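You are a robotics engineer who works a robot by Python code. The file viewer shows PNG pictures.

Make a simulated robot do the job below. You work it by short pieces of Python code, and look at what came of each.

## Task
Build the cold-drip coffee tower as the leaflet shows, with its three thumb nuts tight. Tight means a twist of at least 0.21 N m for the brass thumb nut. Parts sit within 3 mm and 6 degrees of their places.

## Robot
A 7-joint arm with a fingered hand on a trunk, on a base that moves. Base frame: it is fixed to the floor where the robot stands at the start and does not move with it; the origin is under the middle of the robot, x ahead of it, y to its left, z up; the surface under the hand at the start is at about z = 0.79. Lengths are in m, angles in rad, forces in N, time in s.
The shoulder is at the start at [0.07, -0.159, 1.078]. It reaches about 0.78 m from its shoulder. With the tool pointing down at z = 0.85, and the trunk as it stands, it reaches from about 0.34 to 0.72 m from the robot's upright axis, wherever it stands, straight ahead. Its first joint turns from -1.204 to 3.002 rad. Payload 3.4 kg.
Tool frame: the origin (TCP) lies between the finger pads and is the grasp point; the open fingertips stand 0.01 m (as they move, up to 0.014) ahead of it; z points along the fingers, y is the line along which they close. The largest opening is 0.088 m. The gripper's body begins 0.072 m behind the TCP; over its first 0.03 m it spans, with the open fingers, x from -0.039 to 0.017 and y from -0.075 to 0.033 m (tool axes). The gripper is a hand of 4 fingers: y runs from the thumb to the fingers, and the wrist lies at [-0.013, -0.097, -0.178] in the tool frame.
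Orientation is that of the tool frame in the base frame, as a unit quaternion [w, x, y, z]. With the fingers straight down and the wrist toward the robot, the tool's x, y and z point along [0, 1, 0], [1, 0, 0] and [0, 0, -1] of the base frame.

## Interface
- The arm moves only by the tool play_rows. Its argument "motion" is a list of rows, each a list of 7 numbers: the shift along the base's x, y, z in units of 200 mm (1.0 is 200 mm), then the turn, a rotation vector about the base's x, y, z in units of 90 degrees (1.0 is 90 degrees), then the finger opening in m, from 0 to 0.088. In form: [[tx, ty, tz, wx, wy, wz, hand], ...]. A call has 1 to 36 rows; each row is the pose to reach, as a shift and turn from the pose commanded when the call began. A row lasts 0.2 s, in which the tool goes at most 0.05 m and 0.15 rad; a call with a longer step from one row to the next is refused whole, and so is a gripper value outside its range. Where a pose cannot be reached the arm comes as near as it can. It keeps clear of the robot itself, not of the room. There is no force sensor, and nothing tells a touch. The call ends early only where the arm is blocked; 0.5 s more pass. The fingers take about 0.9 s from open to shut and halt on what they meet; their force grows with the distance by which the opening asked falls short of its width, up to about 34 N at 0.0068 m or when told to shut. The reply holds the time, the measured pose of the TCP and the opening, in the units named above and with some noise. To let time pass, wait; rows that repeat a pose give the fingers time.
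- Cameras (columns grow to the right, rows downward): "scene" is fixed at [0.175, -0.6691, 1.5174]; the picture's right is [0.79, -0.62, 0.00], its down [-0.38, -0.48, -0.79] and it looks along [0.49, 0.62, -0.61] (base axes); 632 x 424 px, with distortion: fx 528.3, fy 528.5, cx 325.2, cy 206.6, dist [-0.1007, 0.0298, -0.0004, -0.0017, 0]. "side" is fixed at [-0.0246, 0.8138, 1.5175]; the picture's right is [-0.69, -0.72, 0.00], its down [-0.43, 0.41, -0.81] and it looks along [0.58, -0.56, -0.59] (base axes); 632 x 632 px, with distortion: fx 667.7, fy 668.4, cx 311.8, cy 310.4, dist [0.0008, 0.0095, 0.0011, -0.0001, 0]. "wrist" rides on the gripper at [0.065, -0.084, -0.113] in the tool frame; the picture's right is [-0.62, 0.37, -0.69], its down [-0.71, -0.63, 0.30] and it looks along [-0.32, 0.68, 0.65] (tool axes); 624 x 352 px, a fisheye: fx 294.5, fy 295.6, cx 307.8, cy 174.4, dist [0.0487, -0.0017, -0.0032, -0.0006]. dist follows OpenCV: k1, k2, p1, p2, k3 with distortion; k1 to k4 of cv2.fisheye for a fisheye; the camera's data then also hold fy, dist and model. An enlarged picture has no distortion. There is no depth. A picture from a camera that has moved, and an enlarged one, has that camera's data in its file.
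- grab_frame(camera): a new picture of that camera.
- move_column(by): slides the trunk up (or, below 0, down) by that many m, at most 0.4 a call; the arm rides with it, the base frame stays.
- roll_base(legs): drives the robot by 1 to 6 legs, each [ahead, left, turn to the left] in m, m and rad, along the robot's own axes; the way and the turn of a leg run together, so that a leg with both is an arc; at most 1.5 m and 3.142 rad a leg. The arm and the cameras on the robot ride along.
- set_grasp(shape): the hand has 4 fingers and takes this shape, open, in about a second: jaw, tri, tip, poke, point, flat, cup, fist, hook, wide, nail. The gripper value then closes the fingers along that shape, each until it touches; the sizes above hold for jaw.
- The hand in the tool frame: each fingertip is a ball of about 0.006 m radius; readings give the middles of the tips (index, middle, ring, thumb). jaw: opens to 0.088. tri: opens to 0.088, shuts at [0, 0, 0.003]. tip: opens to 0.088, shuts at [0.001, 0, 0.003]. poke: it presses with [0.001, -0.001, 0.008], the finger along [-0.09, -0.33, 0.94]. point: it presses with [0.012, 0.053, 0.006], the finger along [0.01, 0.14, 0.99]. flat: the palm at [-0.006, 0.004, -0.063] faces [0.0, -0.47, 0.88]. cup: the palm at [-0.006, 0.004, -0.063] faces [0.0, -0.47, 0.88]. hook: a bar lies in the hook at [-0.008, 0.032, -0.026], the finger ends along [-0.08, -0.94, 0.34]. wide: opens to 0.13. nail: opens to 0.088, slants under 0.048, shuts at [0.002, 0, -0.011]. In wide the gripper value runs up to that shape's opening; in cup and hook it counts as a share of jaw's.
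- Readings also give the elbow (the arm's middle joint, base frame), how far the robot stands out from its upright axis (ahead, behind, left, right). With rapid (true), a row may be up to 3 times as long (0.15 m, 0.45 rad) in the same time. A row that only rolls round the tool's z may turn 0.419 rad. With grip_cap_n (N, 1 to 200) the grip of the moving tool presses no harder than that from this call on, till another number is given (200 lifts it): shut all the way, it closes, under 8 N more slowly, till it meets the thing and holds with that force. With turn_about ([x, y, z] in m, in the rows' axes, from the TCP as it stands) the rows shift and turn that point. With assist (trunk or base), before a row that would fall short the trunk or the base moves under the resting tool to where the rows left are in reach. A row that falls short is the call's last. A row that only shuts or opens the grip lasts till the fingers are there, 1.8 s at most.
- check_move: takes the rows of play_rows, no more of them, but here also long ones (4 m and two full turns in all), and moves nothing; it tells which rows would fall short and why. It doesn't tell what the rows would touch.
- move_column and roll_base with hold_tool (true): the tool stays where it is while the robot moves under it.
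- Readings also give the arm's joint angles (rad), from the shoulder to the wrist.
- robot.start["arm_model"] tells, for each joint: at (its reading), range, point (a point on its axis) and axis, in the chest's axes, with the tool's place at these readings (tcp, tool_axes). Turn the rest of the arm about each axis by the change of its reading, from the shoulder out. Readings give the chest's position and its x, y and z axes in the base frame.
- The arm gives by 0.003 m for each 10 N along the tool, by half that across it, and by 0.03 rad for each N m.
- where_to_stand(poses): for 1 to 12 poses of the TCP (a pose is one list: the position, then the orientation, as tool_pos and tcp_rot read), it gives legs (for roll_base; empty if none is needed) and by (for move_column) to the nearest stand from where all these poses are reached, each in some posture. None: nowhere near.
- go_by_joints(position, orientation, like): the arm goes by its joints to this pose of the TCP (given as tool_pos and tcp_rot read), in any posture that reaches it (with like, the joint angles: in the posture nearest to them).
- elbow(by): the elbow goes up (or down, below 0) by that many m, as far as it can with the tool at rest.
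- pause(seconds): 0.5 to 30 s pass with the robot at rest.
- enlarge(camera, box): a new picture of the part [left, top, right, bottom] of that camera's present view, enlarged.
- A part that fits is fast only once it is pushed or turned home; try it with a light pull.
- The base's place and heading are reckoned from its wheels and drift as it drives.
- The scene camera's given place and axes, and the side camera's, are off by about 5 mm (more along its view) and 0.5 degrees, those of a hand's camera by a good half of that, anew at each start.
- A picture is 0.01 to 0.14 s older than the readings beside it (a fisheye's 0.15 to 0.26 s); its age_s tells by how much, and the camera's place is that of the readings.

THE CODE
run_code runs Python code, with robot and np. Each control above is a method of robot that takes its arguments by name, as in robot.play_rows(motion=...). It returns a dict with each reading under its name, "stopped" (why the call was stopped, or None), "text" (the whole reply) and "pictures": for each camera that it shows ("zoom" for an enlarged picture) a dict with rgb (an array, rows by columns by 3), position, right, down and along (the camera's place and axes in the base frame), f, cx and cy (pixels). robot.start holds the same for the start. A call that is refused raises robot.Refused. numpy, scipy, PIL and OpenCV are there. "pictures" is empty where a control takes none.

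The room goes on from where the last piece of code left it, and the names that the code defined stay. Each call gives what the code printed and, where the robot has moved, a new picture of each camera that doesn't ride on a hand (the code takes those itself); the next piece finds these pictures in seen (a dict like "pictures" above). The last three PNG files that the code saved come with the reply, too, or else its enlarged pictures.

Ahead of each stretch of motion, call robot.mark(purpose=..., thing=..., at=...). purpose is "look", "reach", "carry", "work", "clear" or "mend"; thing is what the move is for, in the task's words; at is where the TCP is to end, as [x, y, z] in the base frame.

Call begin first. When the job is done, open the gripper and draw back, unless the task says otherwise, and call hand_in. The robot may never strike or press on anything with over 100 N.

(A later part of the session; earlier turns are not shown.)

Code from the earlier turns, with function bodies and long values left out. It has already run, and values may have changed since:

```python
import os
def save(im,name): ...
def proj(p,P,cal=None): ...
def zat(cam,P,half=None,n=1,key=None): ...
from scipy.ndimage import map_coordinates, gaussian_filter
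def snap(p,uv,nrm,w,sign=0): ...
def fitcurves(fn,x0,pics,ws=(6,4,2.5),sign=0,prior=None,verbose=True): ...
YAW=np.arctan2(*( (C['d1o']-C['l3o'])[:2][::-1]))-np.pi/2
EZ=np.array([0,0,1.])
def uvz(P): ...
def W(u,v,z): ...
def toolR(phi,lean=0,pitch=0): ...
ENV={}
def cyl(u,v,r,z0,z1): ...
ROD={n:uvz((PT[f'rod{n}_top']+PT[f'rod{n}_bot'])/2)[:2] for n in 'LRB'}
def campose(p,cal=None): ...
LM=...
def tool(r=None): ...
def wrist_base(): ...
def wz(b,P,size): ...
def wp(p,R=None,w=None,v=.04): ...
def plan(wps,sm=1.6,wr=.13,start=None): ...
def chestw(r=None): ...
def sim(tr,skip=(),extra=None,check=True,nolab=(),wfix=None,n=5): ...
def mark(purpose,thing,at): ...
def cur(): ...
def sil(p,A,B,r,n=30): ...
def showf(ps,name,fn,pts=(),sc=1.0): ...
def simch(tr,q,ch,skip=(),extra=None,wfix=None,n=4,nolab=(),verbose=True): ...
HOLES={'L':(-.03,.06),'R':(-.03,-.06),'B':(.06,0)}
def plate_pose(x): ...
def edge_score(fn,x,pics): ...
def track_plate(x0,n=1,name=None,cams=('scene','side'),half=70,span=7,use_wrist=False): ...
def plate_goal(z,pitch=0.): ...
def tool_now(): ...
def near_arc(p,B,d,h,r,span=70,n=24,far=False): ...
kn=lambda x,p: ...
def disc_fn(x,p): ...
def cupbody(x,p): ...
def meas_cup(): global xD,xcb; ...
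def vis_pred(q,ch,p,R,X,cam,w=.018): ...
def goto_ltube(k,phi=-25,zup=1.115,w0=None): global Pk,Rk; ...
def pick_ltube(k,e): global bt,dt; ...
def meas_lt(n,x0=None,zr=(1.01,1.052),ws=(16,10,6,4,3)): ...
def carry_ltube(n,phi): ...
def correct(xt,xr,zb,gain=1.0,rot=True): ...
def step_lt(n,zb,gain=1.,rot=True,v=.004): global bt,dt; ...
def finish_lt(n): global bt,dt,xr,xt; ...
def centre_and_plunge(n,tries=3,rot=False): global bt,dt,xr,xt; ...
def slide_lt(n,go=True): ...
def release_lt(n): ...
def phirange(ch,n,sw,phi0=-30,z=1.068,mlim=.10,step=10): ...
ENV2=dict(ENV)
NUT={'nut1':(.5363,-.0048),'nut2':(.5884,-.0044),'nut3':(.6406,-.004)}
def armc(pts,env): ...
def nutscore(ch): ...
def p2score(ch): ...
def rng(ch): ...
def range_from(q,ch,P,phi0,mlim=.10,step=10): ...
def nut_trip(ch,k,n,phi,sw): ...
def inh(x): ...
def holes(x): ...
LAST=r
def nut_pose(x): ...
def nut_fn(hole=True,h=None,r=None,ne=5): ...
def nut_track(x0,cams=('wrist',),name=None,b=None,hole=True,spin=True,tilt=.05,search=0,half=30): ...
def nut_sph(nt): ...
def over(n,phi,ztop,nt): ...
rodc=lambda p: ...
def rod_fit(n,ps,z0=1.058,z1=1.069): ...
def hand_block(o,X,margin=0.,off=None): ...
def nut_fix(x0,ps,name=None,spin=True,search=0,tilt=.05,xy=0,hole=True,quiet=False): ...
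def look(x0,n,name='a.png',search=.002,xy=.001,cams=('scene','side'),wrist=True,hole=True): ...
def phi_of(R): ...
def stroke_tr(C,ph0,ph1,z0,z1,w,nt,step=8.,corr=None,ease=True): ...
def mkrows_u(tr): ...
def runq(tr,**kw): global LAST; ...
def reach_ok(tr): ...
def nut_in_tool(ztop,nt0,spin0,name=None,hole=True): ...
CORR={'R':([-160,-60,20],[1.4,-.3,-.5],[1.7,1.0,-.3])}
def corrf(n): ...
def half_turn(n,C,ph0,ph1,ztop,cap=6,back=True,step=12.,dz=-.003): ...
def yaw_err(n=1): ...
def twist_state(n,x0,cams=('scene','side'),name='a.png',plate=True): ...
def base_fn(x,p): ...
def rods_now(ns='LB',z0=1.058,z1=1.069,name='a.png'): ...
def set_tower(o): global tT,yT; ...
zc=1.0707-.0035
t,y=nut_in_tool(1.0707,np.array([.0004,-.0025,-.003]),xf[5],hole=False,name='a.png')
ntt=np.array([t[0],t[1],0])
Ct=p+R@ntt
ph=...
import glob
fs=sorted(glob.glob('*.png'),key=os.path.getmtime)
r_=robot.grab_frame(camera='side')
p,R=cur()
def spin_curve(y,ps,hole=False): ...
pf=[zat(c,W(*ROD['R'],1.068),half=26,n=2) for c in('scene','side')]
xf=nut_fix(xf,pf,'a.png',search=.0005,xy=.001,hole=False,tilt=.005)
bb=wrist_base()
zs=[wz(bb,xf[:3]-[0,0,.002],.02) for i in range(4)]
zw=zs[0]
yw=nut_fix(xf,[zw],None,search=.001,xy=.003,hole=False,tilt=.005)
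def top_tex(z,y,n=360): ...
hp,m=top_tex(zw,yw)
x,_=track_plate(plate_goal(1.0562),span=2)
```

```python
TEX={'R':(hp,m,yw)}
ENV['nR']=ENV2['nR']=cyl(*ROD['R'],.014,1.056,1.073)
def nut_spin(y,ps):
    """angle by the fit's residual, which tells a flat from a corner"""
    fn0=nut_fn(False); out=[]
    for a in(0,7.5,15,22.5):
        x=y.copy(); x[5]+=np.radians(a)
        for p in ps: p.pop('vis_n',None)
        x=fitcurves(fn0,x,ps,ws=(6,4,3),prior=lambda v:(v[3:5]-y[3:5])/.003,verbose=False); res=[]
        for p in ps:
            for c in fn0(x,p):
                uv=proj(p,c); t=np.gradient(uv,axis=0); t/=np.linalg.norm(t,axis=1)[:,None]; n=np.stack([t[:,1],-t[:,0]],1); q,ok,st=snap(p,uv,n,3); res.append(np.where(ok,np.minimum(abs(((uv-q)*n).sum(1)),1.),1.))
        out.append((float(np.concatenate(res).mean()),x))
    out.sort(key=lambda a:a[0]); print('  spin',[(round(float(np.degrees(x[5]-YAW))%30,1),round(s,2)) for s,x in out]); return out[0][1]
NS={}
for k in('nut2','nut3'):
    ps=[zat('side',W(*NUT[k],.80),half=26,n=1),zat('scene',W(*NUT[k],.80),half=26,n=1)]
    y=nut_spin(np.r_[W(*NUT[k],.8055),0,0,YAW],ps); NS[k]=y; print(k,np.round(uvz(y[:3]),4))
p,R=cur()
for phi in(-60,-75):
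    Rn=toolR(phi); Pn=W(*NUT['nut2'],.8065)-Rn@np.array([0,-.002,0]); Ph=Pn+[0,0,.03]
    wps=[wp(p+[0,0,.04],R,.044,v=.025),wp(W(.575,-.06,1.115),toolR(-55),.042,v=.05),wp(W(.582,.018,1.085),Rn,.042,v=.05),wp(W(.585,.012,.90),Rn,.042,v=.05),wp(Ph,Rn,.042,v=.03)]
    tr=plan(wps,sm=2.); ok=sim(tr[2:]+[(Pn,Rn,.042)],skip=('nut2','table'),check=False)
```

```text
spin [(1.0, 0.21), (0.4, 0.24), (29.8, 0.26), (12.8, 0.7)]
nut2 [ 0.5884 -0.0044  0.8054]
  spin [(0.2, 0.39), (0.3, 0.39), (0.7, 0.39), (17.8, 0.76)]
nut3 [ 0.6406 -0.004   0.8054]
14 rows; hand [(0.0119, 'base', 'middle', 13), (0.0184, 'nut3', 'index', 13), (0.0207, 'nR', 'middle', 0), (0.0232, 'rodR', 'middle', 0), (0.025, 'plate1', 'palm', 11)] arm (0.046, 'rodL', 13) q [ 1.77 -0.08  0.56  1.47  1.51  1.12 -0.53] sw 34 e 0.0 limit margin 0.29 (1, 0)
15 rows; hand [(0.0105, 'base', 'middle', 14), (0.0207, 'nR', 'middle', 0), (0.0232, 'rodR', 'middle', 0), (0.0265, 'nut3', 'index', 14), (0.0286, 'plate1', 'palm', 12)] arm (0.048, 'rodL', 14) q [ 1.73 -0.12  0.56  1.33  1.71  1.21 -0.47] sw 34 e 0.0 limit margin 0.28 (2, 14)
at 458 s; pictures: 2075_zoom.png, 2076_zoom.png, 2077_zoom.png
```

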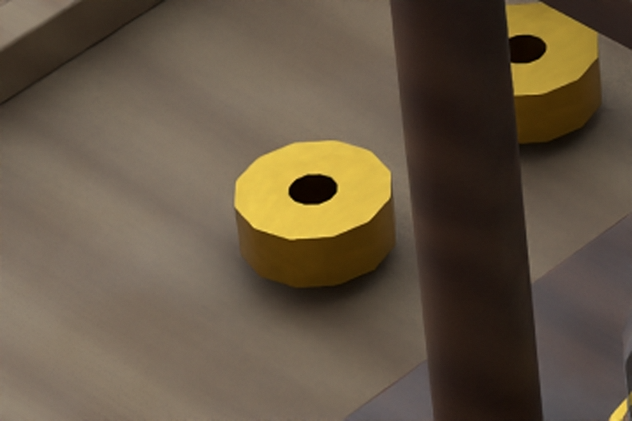

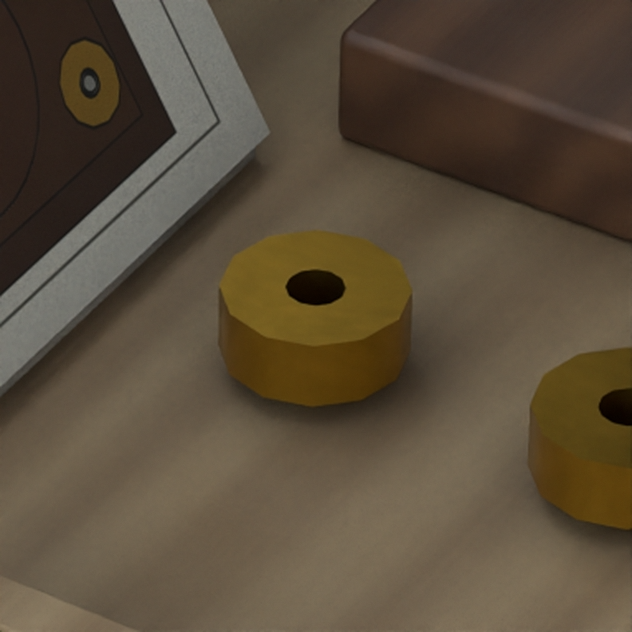

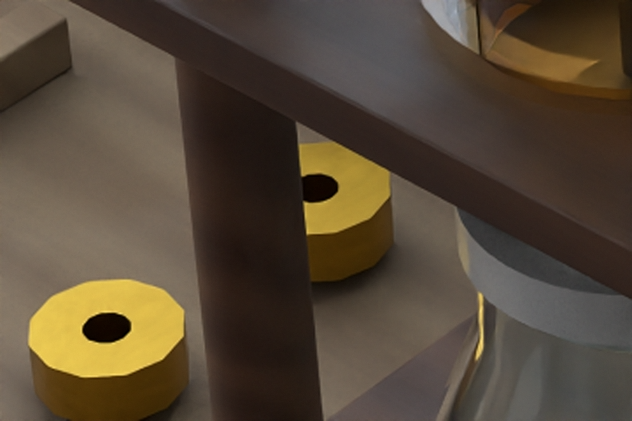

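```python
p,R=cur()
Rn=toolR(-74.5); ntp=np.array([0,-.002,-.002]); Pn=W(*NUT['nut2'],.8055)-Rn@ntp; Ph=Pn+[0,0,.028]
wps=[wp(p+[0,0,.04],R,.044,v=.025),wp(W(.575,-.06,1.115),toolR(-58),.042,v=.05),wp(W(.582,.018,1.085),Rn,.042,v=.05),wp(W(.585,.012,.90),Rn,.042,v=.05),wp(Ph,Rn,.042,v=.03)]
tr=plan(wps,sm=2.); ok=sim(tr[2:],skip=('nut2',),check=False)
if reach_ok(tr):
    mark('reach','brass thumb nut',Pn); runq(tr)
    t,y=nut_in_tool(.8055,ntp+[0,0,.028],NS['nut2'][5],name='a.png')
```

```text
13 rows; hand [(0.0222, 'nR', 'middle', 0), (0.0225, 'base', 'middle', 12), (0.024, 'rodR', 'middle', 0), (0.0297, 'plate1', 'palm', 10), (0.0297, 'tL', 'ring', 12)] arm (0.055, 'rodL', 12) q [ 1.8  -0.1   0.59  1.4   1.72  1.23 -0.48] sw 34 e 0.0001 limit margin 0.3 (1, 0)
t 461.5 phi -74.4 read err [-1.2  0.8 -0.5] open 0.0424 q [ 1.8  -0.1   0.58  1.4   1.73  1.23 -0.48] sw 34
  nut in tool [ 0.6 -3.5 25. ] spin 0.7 top z 0.8056
at 461 s; pictures: scene, side, a.png
```

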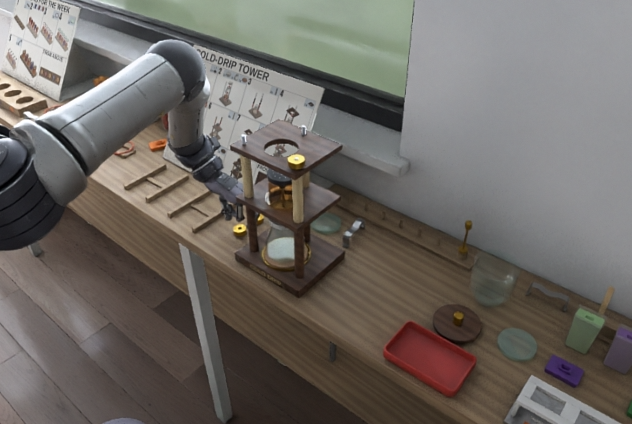

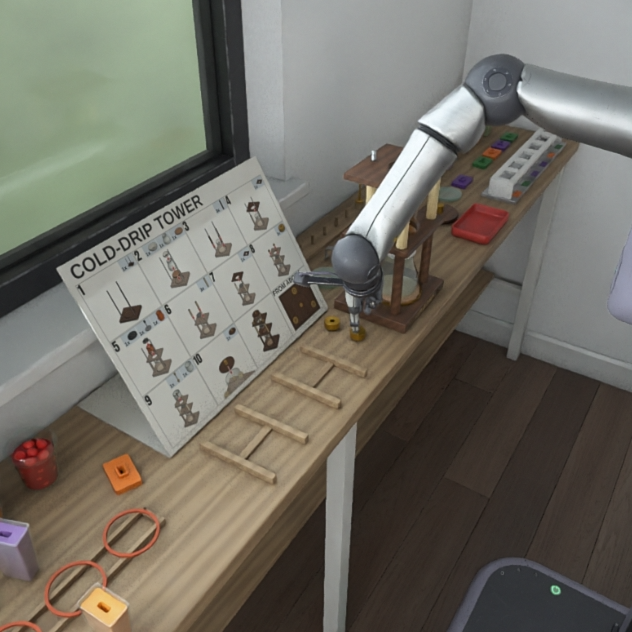

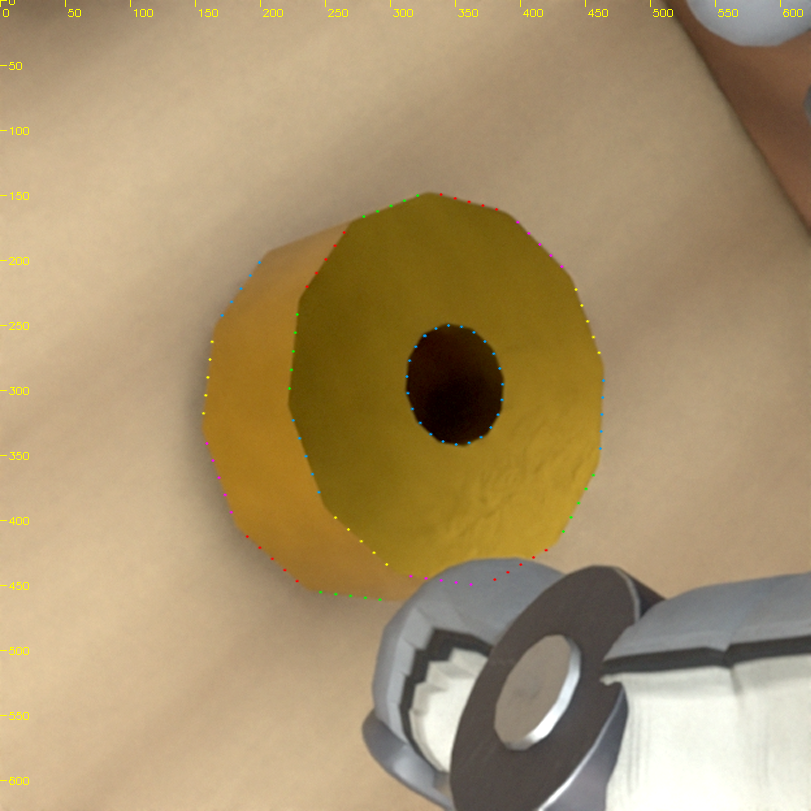

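```python
p,R=cur()
tr=plan([wp(p+R@(t-ntp),R,.042,v=.012)],sm=1.); runq(tr); runq([(*cur(),0.)],grip_cap_n=6)
nt,y=nut_in_tool(.8055,ntp,y[5],name='a.png'); spin_t=y[5]-np.radians(phi_of(cur()[1]))
LM.pop('nut2',None); ENV.pop('nut2',None); ENV2.pop('nut2',None)
p,R=cur()
for ph in(25,10):
    Ph,Rh=over('L',ph,1.073+.0145+.006,nt)
    wps=[wp(p+W(-.002,.008,.05),R,0.,v=.025),wp(W(.575,.014,1.06),R,0.,v=.05),wp(W(.565,-.01,1.12),toolR(-45),0.,v=.05),wp(Ph+[0,0,.022],Rh,0.,v=.045),wp(Ph,Rh,0.,v=.012)]
    tr=plan(wps,sm=2.); ok=sim(tr[1:],extra=nut_sph(nt),wfix=.028,check=False)
    q=simch(tr,np.array(LAST['joint angles']),chestw(),verbose=False); print(range_from(q,chestw(),Ph-[0,0,.022],ph,mlim=.08,step=5))
```

```text
t 463.1 phi -74.4 read err [-1.2  2.5  1. ] open 0.0424 q [ 1.72 -0.13  0.56  1.33  1.71  1.21 -0.48] sw 34
t 464.8 phi -74.5 read err [-1.1  2.6  1.2] open 0.0205 q [ 1.73 -0.13  0.56  1.33  1.71  1.21 -0.48] sw 34
  nut in tool [-0.9 -3.7 -0.9] spin 2.2 top z 0.8061
23 rows; hand [(0.0055, 'rodL', 'held', 22), (0.0225, 'plate2', 'held', 22), (0.0236, 'table', 'held', 0), (0.028, 'plate1', 'middle', 2), (0.029, 'nut3', 'index', 0)] arm (0.058, 'rodL', 0) q [ 2.48  1.    0.83  2.14  1.61  0.86 -2.48] sw 69 e 0.0 limit margin 0.29 (2, 0)
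[(40, 7), (-190, 5)]
21 rows; hand [(0.0055, 'rodL', 'held', 20), (0.0225, 'plate2', 'held', 20), (0.0236, 'table', 'held', 0), (0.028, 'plate1', 'middle', 2), (0.029, 'nut3', 'index', 0)] arm (0.058, 'rodL', 0) q [ 2.54  0.92  0.79  2.18  1.48  0.94 -2.09] sw 64 e 0.0 limit margin 0.29 (2, 0)
[(40, 7), (-190, 5)]
at 465 s; pictures: scene, side, a.png
```

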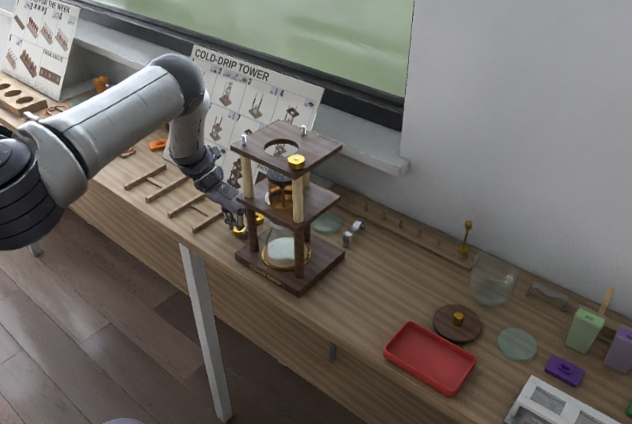

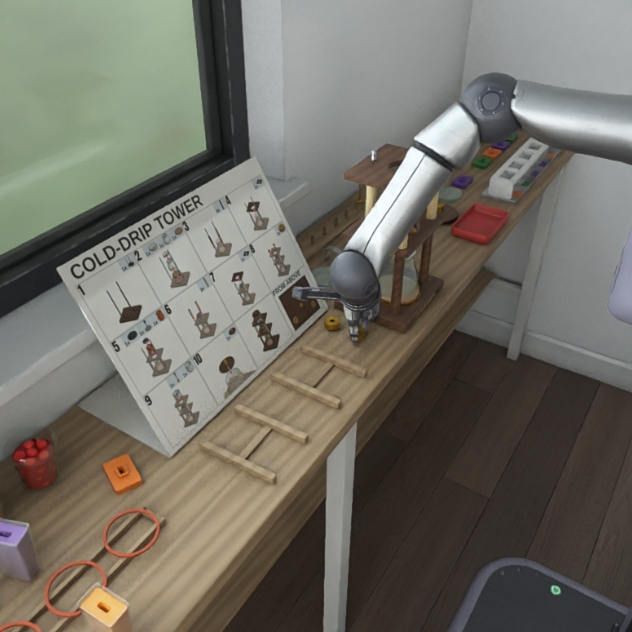

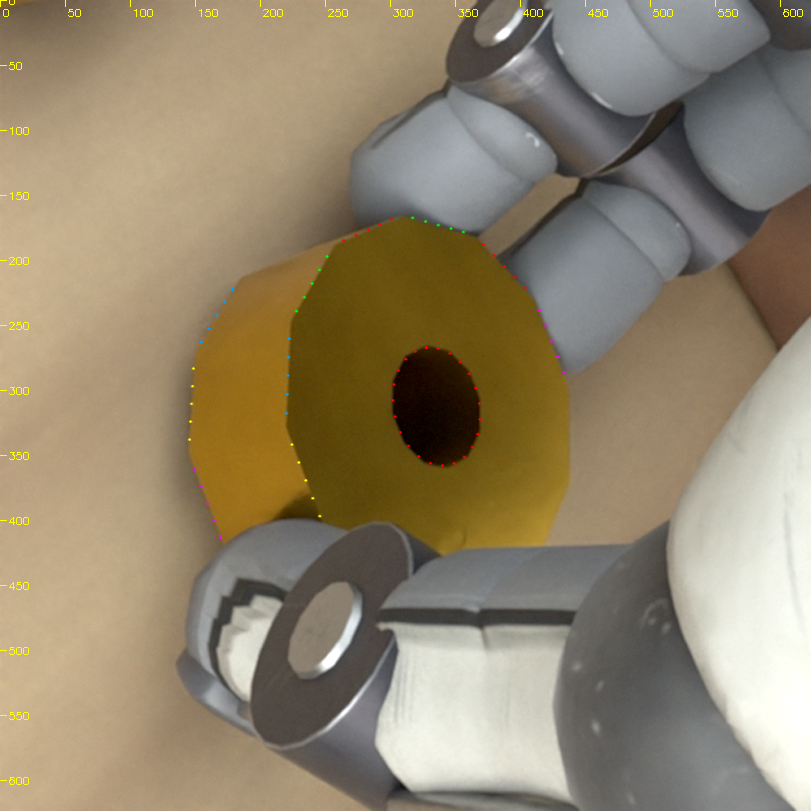

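```python
ph=32; ntc=np.array([-.0003,-.0028,nt[2]])
Ph,Rh=over('L',ph,1.073+.0145+.006,ntc); Ph=Ph+W(-.0004,.0004,0)
wps=[wp(p+W(-.002,.008,.05),R,0.,v=.025),wp(W(.575,.014,1.06),toolR(-60),0.,v=.05),wp(W(.565,-.01,1.12),toolR(-30),0.,v=.05),wp(Ph+[0,0,.022],Rh,0.,v=.045),wp(Ph,Rh,0.,v=.012)]
tr=plan(wps,sm=2.); ok=sim(tr[1:],extra=nut_sph(nt),wfix=.028,check=False)
def hover_look(n,ztop,spin,name='a.png',search=.002,xy=.003):
    pt,Rt=tool_now(); ps=[zat(c,W(*ROD[n],ztop-.012),half=26,n=1) for c in('scene','side')]
    y=nut_fix(np.r_[W(*ROD[n],ztop),0,0,spin],ps,name,search=search,xy=xy,spin=True); d=np.array([y[3],y[4],1.]); B=y[:3]-d*.0145
    print('bottom - rod',np.round(uvz(B-W(*ROD[n],1.073))*1e3,2)); return y,B,ps
if reach_ok(tr):
    mark('carry','brass thumb nut',Ph-[0,0,.018]); runq(tr)
    nt,yw=nut_in_tool(1.0935,ntc,spin_t+np.radians(ph),name='b.png')
    xf,B,pf=hover_look('L',yw[2],yw[5])
```

```text
22 rows; hand [(0.0055, 'rodL', 'held', 21), (0.0225, 'plate2', 'held', 21), (0.0236, 'table', 'held', 0), (0.0281, 'plate1', 'middle', 2), (0.029, 'nut3', 'index', 0)] arm (0.058, 'rodL', 0) q [ 2.47  1.03  0.84  2.11  1.7   0.83 -2.68] sw 71 e 0.0 limit margin 0.29 (2, 0)
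t 470.7 phi 31.7 read err [-2.   1.6  1.8] open 0.0204 q [ 2.46  1.02  0.85  2.12  1.7   0.84 -2.66] sw 71
  nut in tool [-0.9 -2.8 -0.6] spin 18.7 top z 1.094
fixed: nut top [ 0.5555 -0.0826  1.0938] tilt [ 0.9 -0.3] spin 19.2 score 5.94
bottom - rod [-0.32 -1.46  6.3 ]
at 471 s; pictures: scene, side, b.png, a.png
```

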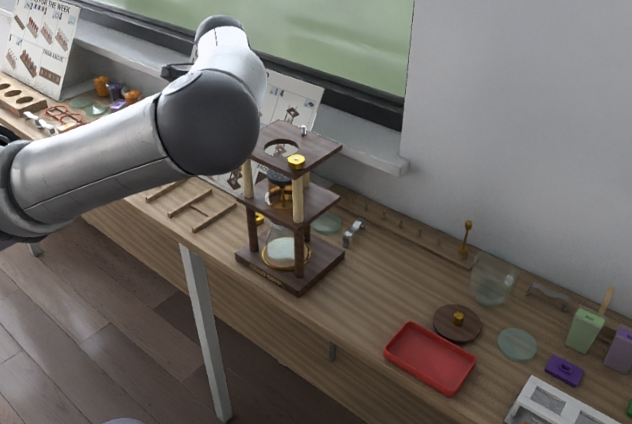

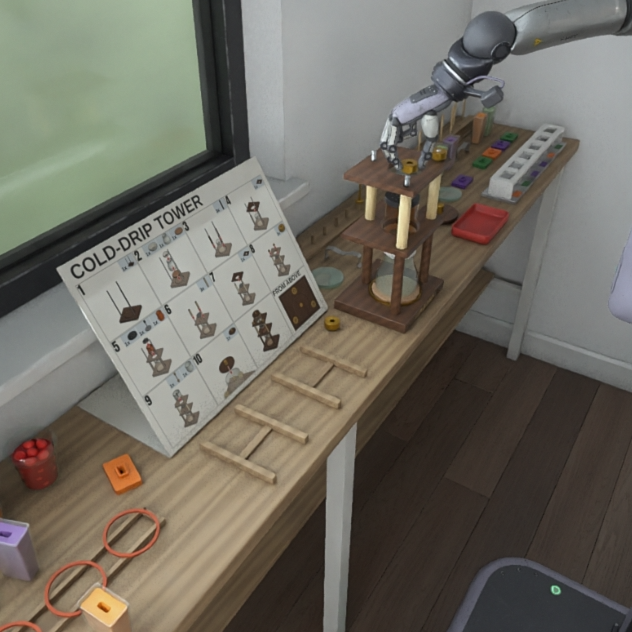

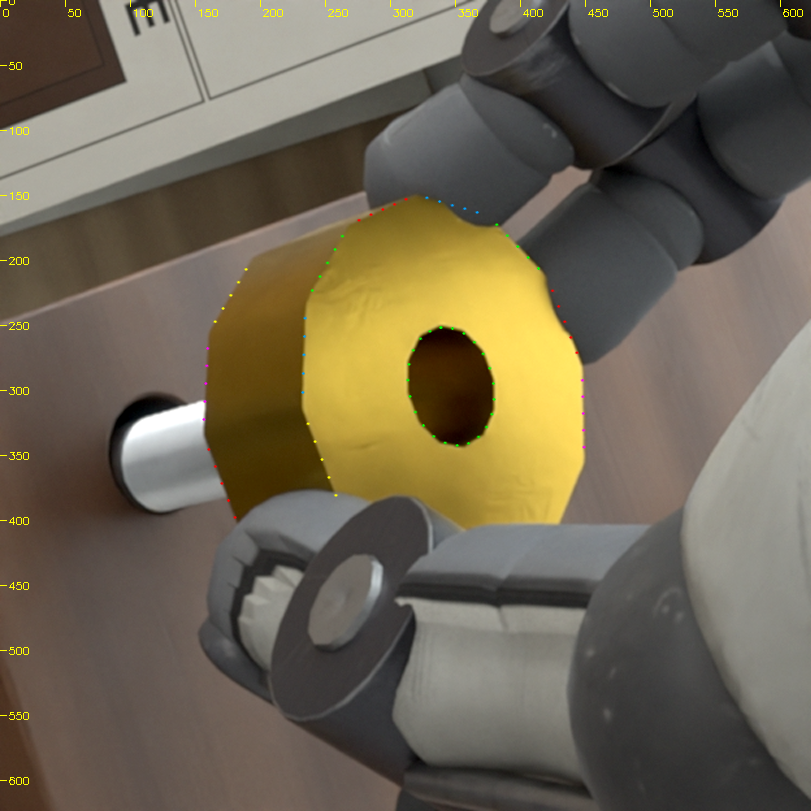

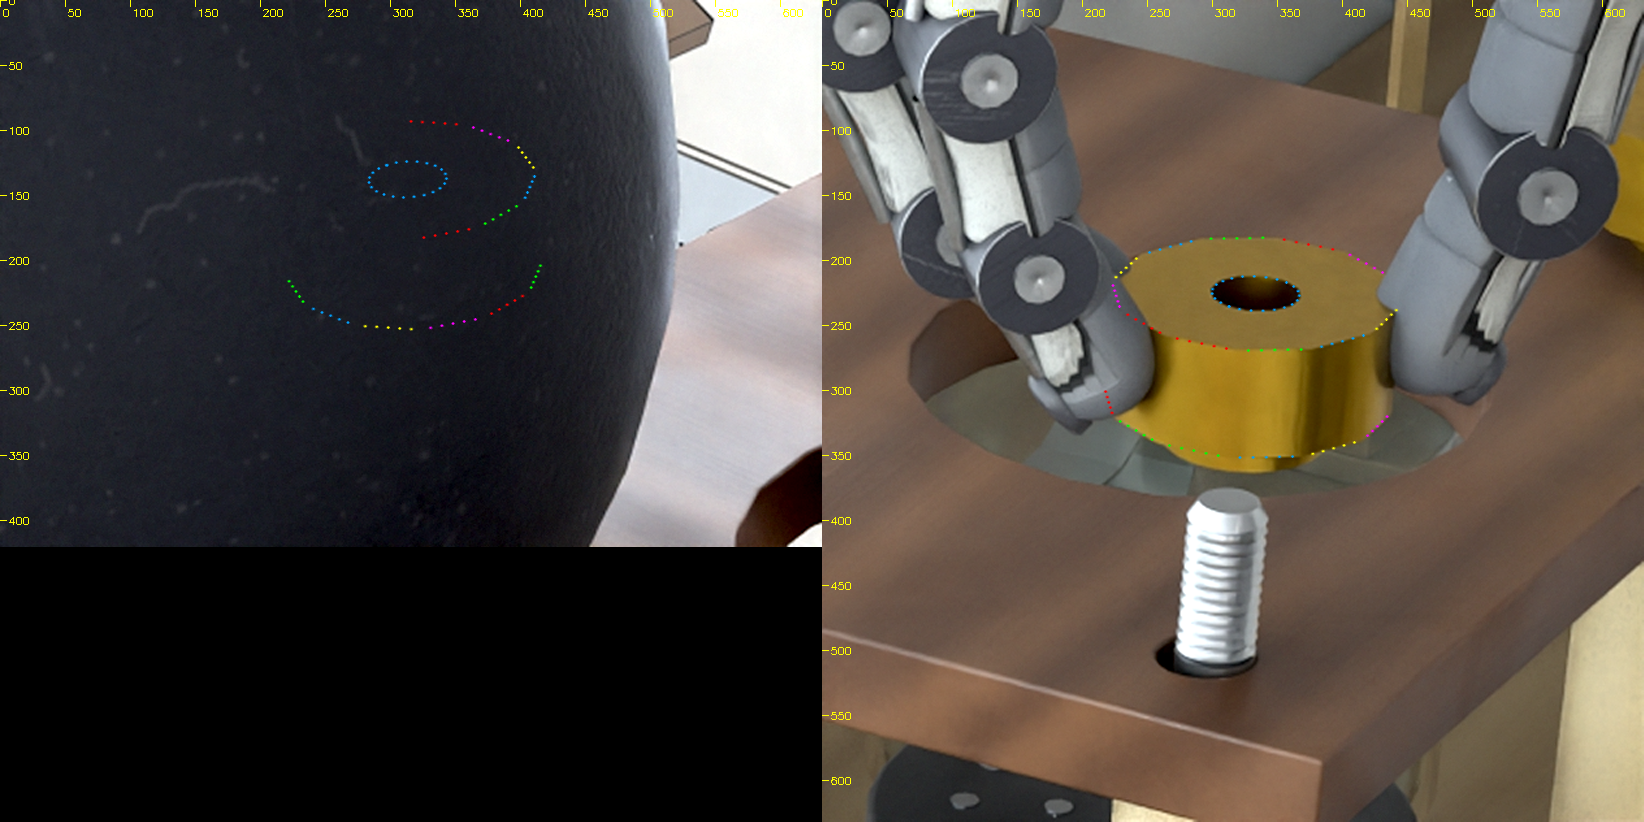

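```python
XP2=x.copy(); print(XP2)
def nut_joint(n,xw,name='a.png',zr=(1.0575,1.0625),side=None,scene=False,hole=True):
    bb=wrist_base(); zw=wz(bb,(xw[:3]+W(*ROD[n],1.056))/2-[0,0,.002],.033); ps=[side or zat('side',W(*ROD[n],1.078),half=26,n=1),zw]
    if scene: ps.append(zat('scene',W(*ROD[n],1.078),half=26,n=1))
    P,Rq=plate_pose(XP2); Hc=P+Rq@np.r_[HOLES[n],0]; fn0=nut_fn(hole)
    def fn(x,p):
        cs=fn0(x[:6],p)
        if 'keep' not in p:
            o,_=campose(p); sh=x[6:9] if p['cam']=='wrist' else 0
            p['keep']=[i for i,c in enumerate(cs) if hand_block(o,c-x[6:9],-.001).mean()<.5]
        cs=[cs[i] for i in p['keep']]
        if p['cam']=='wrist':
            cs=cs+sil(p,W(*ROD[n],zr[0]),W(*ROD[n],zr[1]),.004,16)+[near_arc(p,Hc,EZ,0,.0052,span=80,n=20)]
            cs=[c-x[6:9] for c in cs]
        return cs
    def clr():
        for p in ps: p.pop('vis_n',None); p.pop('keep',None)
    best=[]
    for du in np.arange(-.004,.0041,.001):
        for dv in np.arange(-.005,.0051,.001):
            for dz in(-.001,0,.001):
                o=W(du,dv,dz); xx=np.r_[xw[:3]+o,xw[3:6],o]; best.append((edge_score(fn,xx,ps),tuple(xx)))
    best.sort(reverse=True); out=[]
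    for s,xx in best[:4]:
        clr(); y=fitcurves(fn,xx,ps,ws=(8,6,4,3),prior=lambda v:np.r_[(v[3:5]-xw[3:5])/.02,v[6:9]/.003],verbose=False); out.append((edge_score(fn,y,ps),tuple(y)))
    y=np.array(max(out)[1]); d=np.array([y[3],y[4],1.]); B=y[:3]-d*.0145
    print('joint: bottom - rod',np.round(uvz(B-W(*ROD[n],1.073))*1e3,2),'tilt',np.round(np.degrees(uvz(d)[:2]),1),'wrist off',np.round(uvz(y[6:9])*1e3,1),'others',[np.round(uvz(np.array(a[1][:3])-y[:3])*1e3,1).tolist() for a in out])
    if name: showf(ps,name,lambda p:fn(y,p),sc=1.3)
    return y[:6],B
xf,B=nut_joint('L',yw,side=pf[1])
```

```text
[ 0.5874 -0.1399  1.0561  0.0141  0.003   0.0005]
joint: bottom - rod [-1.06  0.22  7.11] tilt [ 0.8 -0.4] wrist off [-0.5 -1.   0.9] others [[0.0, 0.0, 0.0], [-0.0, -0.0, -0.0], [0.0, 0.0, -0.0], [0.9, -1.9, -0.9]]
at 471 s; pictures: a.png
```

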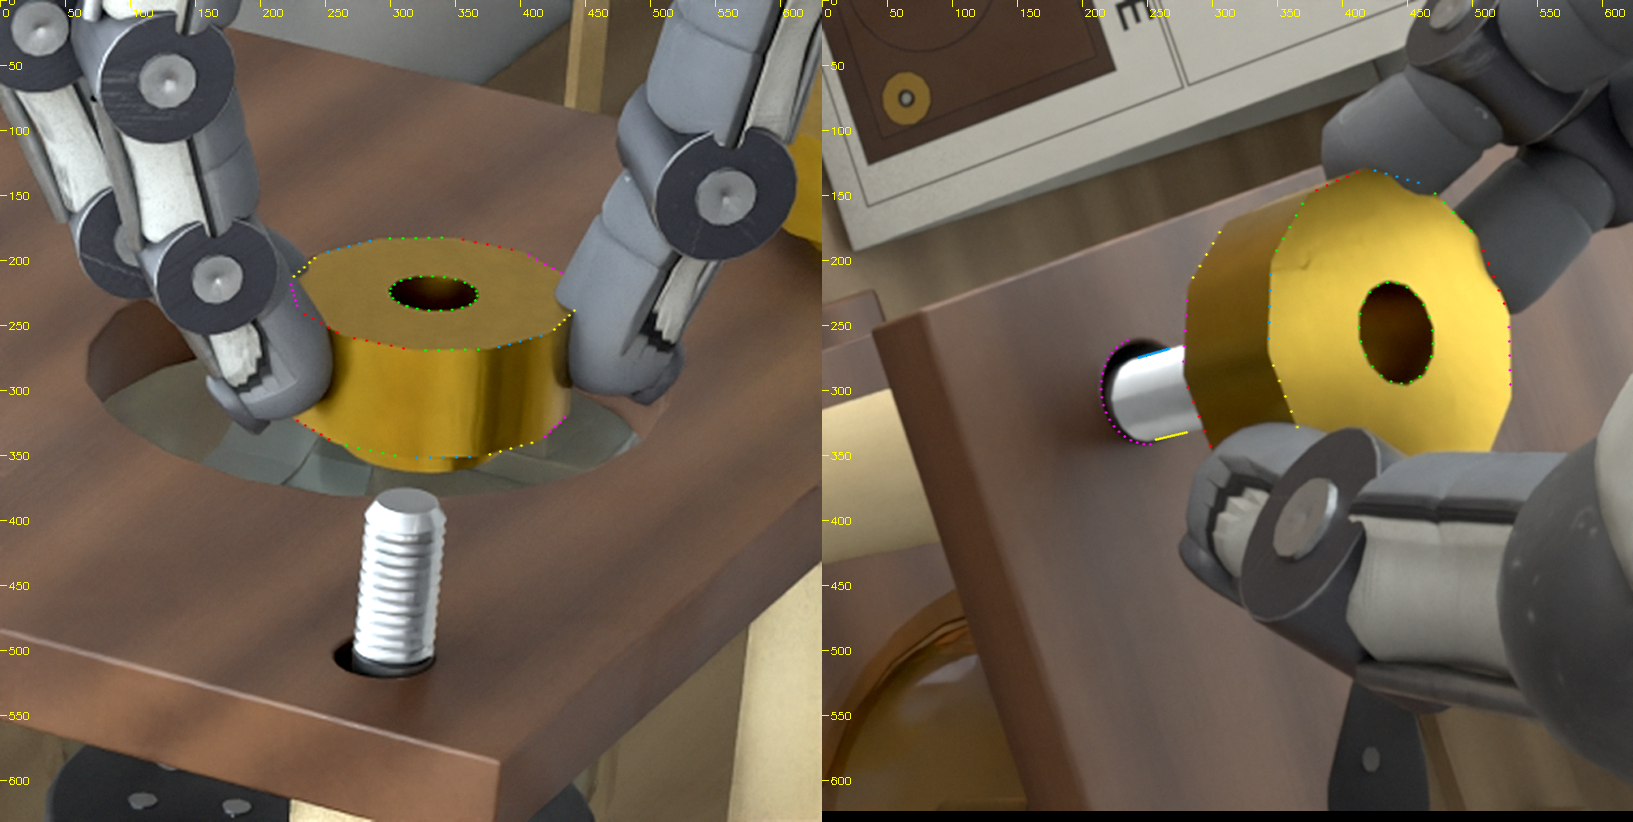

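```python
p,R=cur(); dxy=np.r_[(W(*ROD['L'],0)-B)[:2],0]
tr=plan([wp(p+dxy+[0,0,-.004],R,0.,v=.003),wp(p+dxy+[0,0,-.0112],R,0.,v=.003)],sm=1.); runq(tr)
nt,yw=nut_in_tool(1.083,nt,yw[5])
xf,B=nut_joint('L',yw,zr=(1.057,1.059))
```

```text
t 472.0 phi 32.0 read err [-0.8  1.8  0.2] open 0.0204 q [ 2.44  1.02  0.84  2.12  1.66  0.81 -2.65] sw 70
  nut in tool [-1.  -2.7 -0.5] spin 18.4 top z 1.0817
joint: bottom - rod [ 1.41 -2.07 -5.4 ] tilt [ 1.3 -0.8] wrist off [ 0.7 -3.8  0.3] others [[0.0, 0.0, 0.0], [-1.2, 2.6, 1.3], [0.5, -1.1, -0.5], [-1.2, 2.6, 1.3]]
at 472 s; pictures: scene, side, a.png
```

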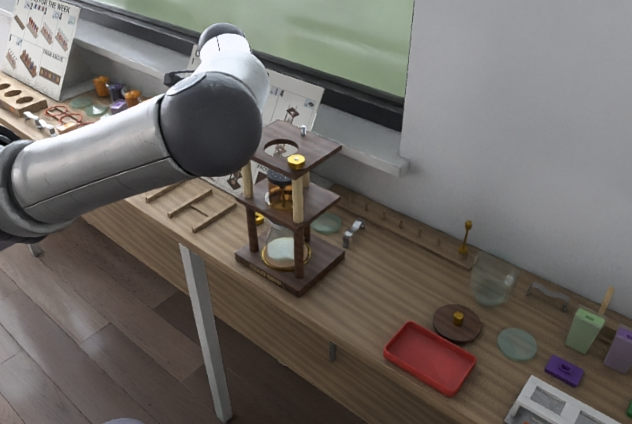

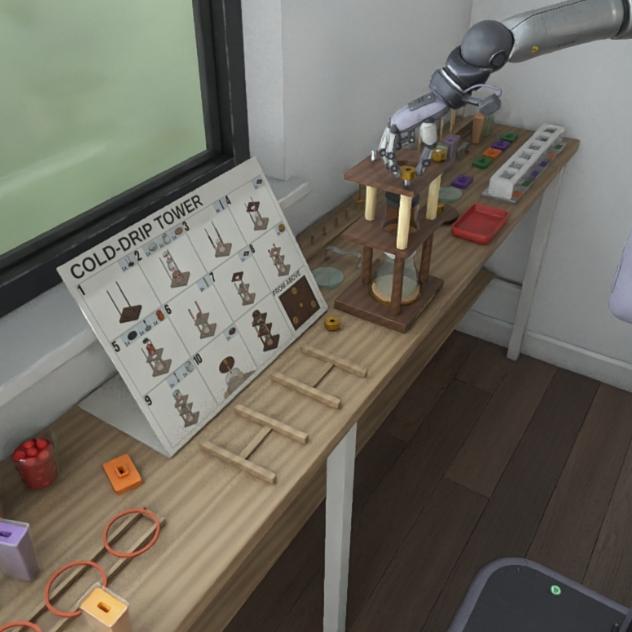

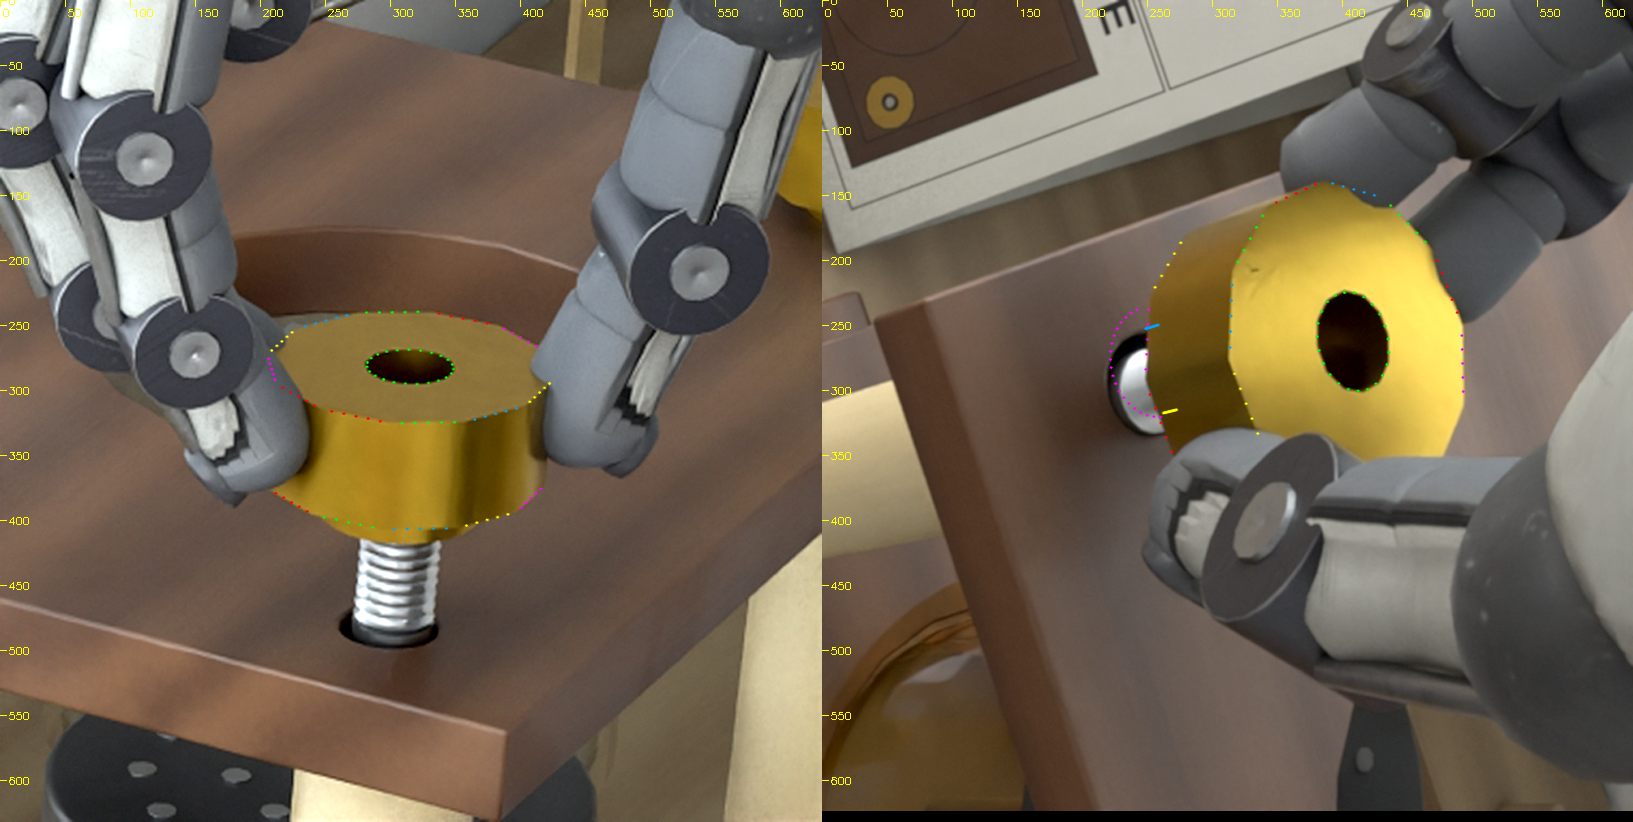

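```python
p,R=cur(); pt0,_=tool_now(); print('before: cam err z',round((pt0-p)[2]*1e3,1),'chest',LAST['chest position'][2])
tr=plan([wp(p+[0,0,-.007],R,0.,v=.003),wp(p+[0,0,-.0118],R,0.,v=.0016)],sm=1.); runq(tr)
p,R=cur(); pt0,_=tool_now(); print('after: cam err z',round((pt0-p)[2]*1e3,1),'chest',LAST['chest position'][2],LAST['fingertips'])
def on_rod(n,z0,spin,cams=('side',),name='a.png',hole=True,zr=.002):
    """nut known to sit on the rod: height and angle"""
    ps=[zat(c,W(*ROD[n],1.072),half=26,n=1) for c in cams]; fn0=nut_fn(hole); C=W(*ROD[n],0)+W(-.0001,-.0002,0)
    mk=lambda v:np.r_[C[:2]+v[2:4],v[0],0,0,v[1]]
    def fn(v,p):
        cs=fn0(mk(v),p)
        if 'keep' not in p: o,_=campose(p); p['keep']=[i for i,c in enumerate(cs) if hand_block(o,c,-.001).mean()<.5]
        return [cs[i] for i in p['keep']]
    def clr():
        for p in ps: p.pop('vis_n',None); p.pop('keep',None)
    z=max((edge_score(fn,np.array([z,spin,0,0]),ps),z) for z in np.arange(z0-zr,z0+zr+1e-6,.0003))[1]; out=[]
    for a in(0,7.5,15,-7.5):
        clr(); v=fitcurves(fn,[z,spin+np.radians(a),0,0],ps,ws=(6,4,3),prior=lambda v:v[2:4]/(.0002 if len(ps)==1 else .002),verbose=False); res=[]
        for p in ps:
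            for c in fn(v,p):
                uv=proj(p,c); t=np.gradient(uv,axis=0); t/=np.linalg.norm(t,axis=1)[:,None]; nn=np.stack([t[:,1],-t[:,0]],1); q,ok,st=snap(p,uv,nn,3); res.append(np.where(ok,np.minimum(abs(((uv-q)*nn).sum(1)),1.),1.))
        out.append((float(np.concatenate(res).mean()),tuple(v)))
    out.sort(); v=np.array(out[0][1]); clr()
    print('  on rod: top',round(v[0],5),'spin',[(round(float(np.degrees(a[1][1]-YAW))%30,1),round(a[0],2)) for a in out[:3]],'xy',np.round(uvz(np.r_[v[2:4],0])[:2]*1e3,1))
    if name: showf(ps,name,lambda p:fn(v,p),sc=1.2)
    return mk(v)
xf=on_rod('L',1.076,yw[5]); nt,yw=nut_in_tool(1.076,nt-[0,0,.001],yw[5],name='b.png')
```

```text
before: cam err z -0.2 chest 1.1836
t 473.6 phi 31.7 read err [-0.6  2.2  4.5] open 0.0202 q [ 2.42  1.02  0.83  2.13  1.63  0.79 -2.63] sw 70
after: cam err z 4.7 chest 1.1846 [[0.0073, 0.0124, 0.0031], [-0.008, 0.0149, 0.0028], [-0.0219, -0.003, -0.0548], [-0.0004, -0.0193, 0.0022]]
  on rod: top 1.07613 spin [(18.4, 0.31), (18.5, 0.32), (17.6, 0.33)] xy [0.1 0.3]
  nut in tool [-0.9 -3.7 -1.7] spin 18.8 top z 1.076
at 474 s; pictures: scene, side, a.png, b.png
```

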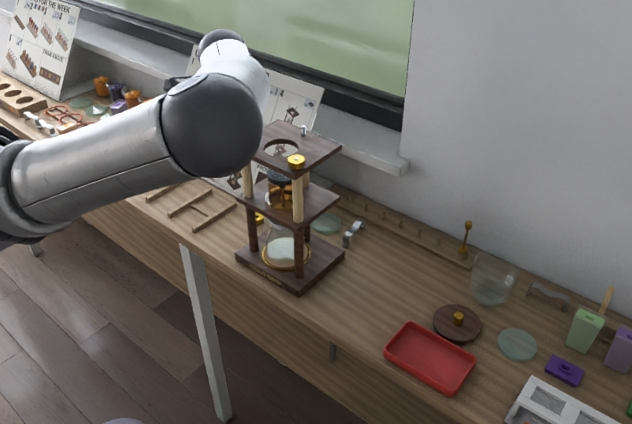

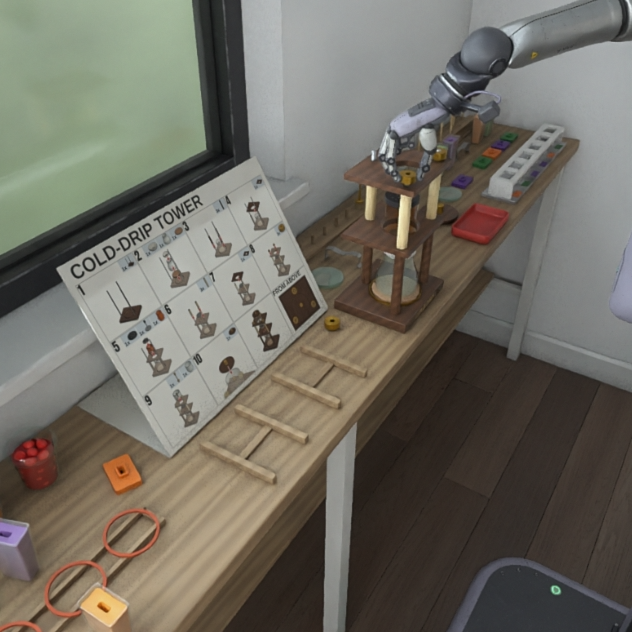

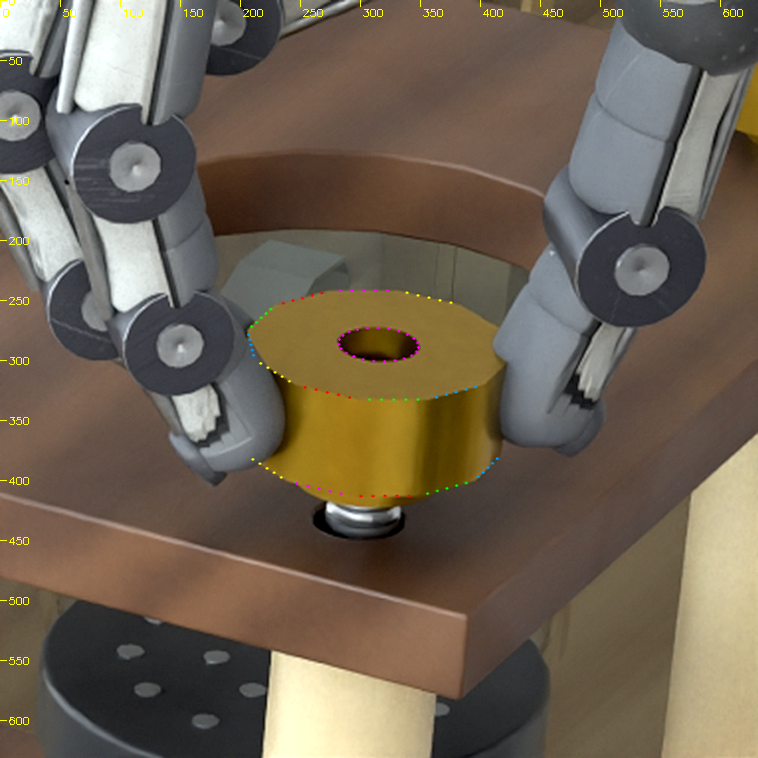

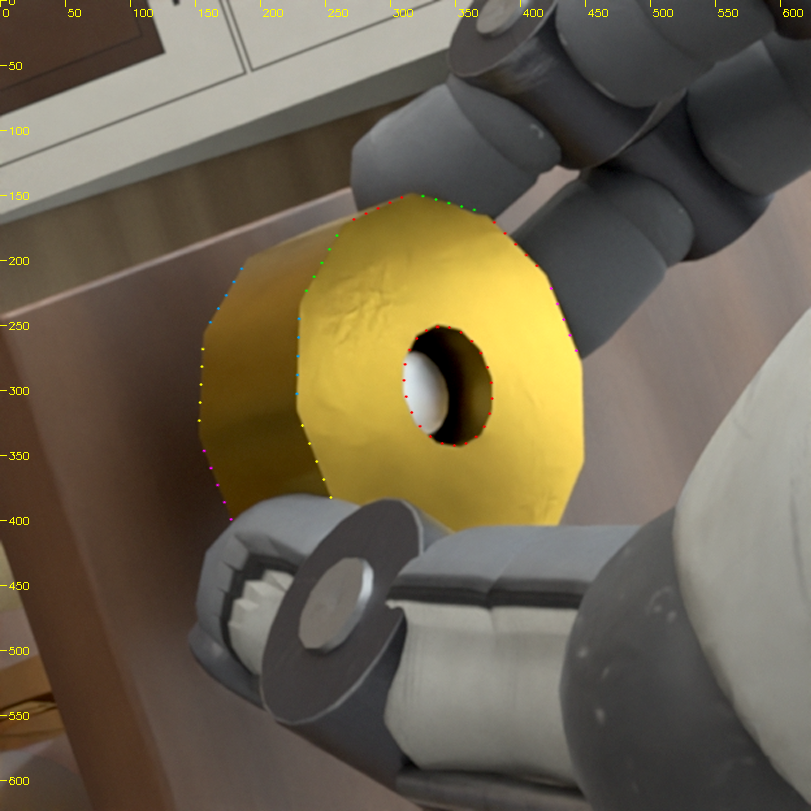

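```python
p,R=cur(); ntn=np.array([-.0003,-.0028,0]); CL=p+R@ntn; print(uvz(CL))
CORR['L']=([-180,-60,32],[1.2,.1,0],[1.2,.8,0])
mark('work','brass thumb nut',np.r_[CL[:2],1.067])
zc=p[2]+.003
tr=stroke_tr(CL,32,-178,zc,zc-.0007,0.,ntn,step=10.,corr=corrf('L'))
sim(tr,skip=('rodL','plate2','uL'),wfix=.028,n=3,check=False)
if reach_ok(tr) and runq(tr):
    runq([(*cur(),.042)])
    t,y=nut_in_tool(1.0754,np.array([0,-.0028,-.002]),yw[5],name='b.png')
    xf=on_rod('L',1.0754,yw[5],cams=('side','scene'))
    print('shift wanted',np.round(uvz(cur()[1]@np.r_[(t-ntn)[:2],0])*1e3,1))
```

```text
[ 0.5563 -0.0809  1.0696]
22 rows; hand [(0.0571, 'cup', 'middle', 7), (0.0639, 'rodB', 'middle', 5), (0.0664, 'nR', 'middle', 10)] arm (0.145, 'rodB', 21) q [2.18 0.31 0.69 1.25 2.68 1.82 0.49] sw 42 e 0.0 limit margin 0.14 (6, 18)
t 478.5 phi -178.2 read err [-0.7  1.6  1.6] open 0.02 q [2.18 0.31 0.7  1.25 2.68 1.83 0.49] sw 42
t 479.8 phi -178.1 read err [ 0.6  1.5 -0.4] open 0.0415 q [2.18 0.31 0.7  1.25 2.68 1.82 0.49] sw 42
  nut in tool [-0.2 -2.1 -3.6] spin 21.4 top z 1.0757
  on rod: top 1.07526 spin [(21.2, 0.4), (21.4, 0.41), (19.5, 0.43)] xy [0.1 0. ]
shift wanted [-0.7 -0.1  0. ]
at 480 s; pictures: scene, side, b.png, a.png
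```

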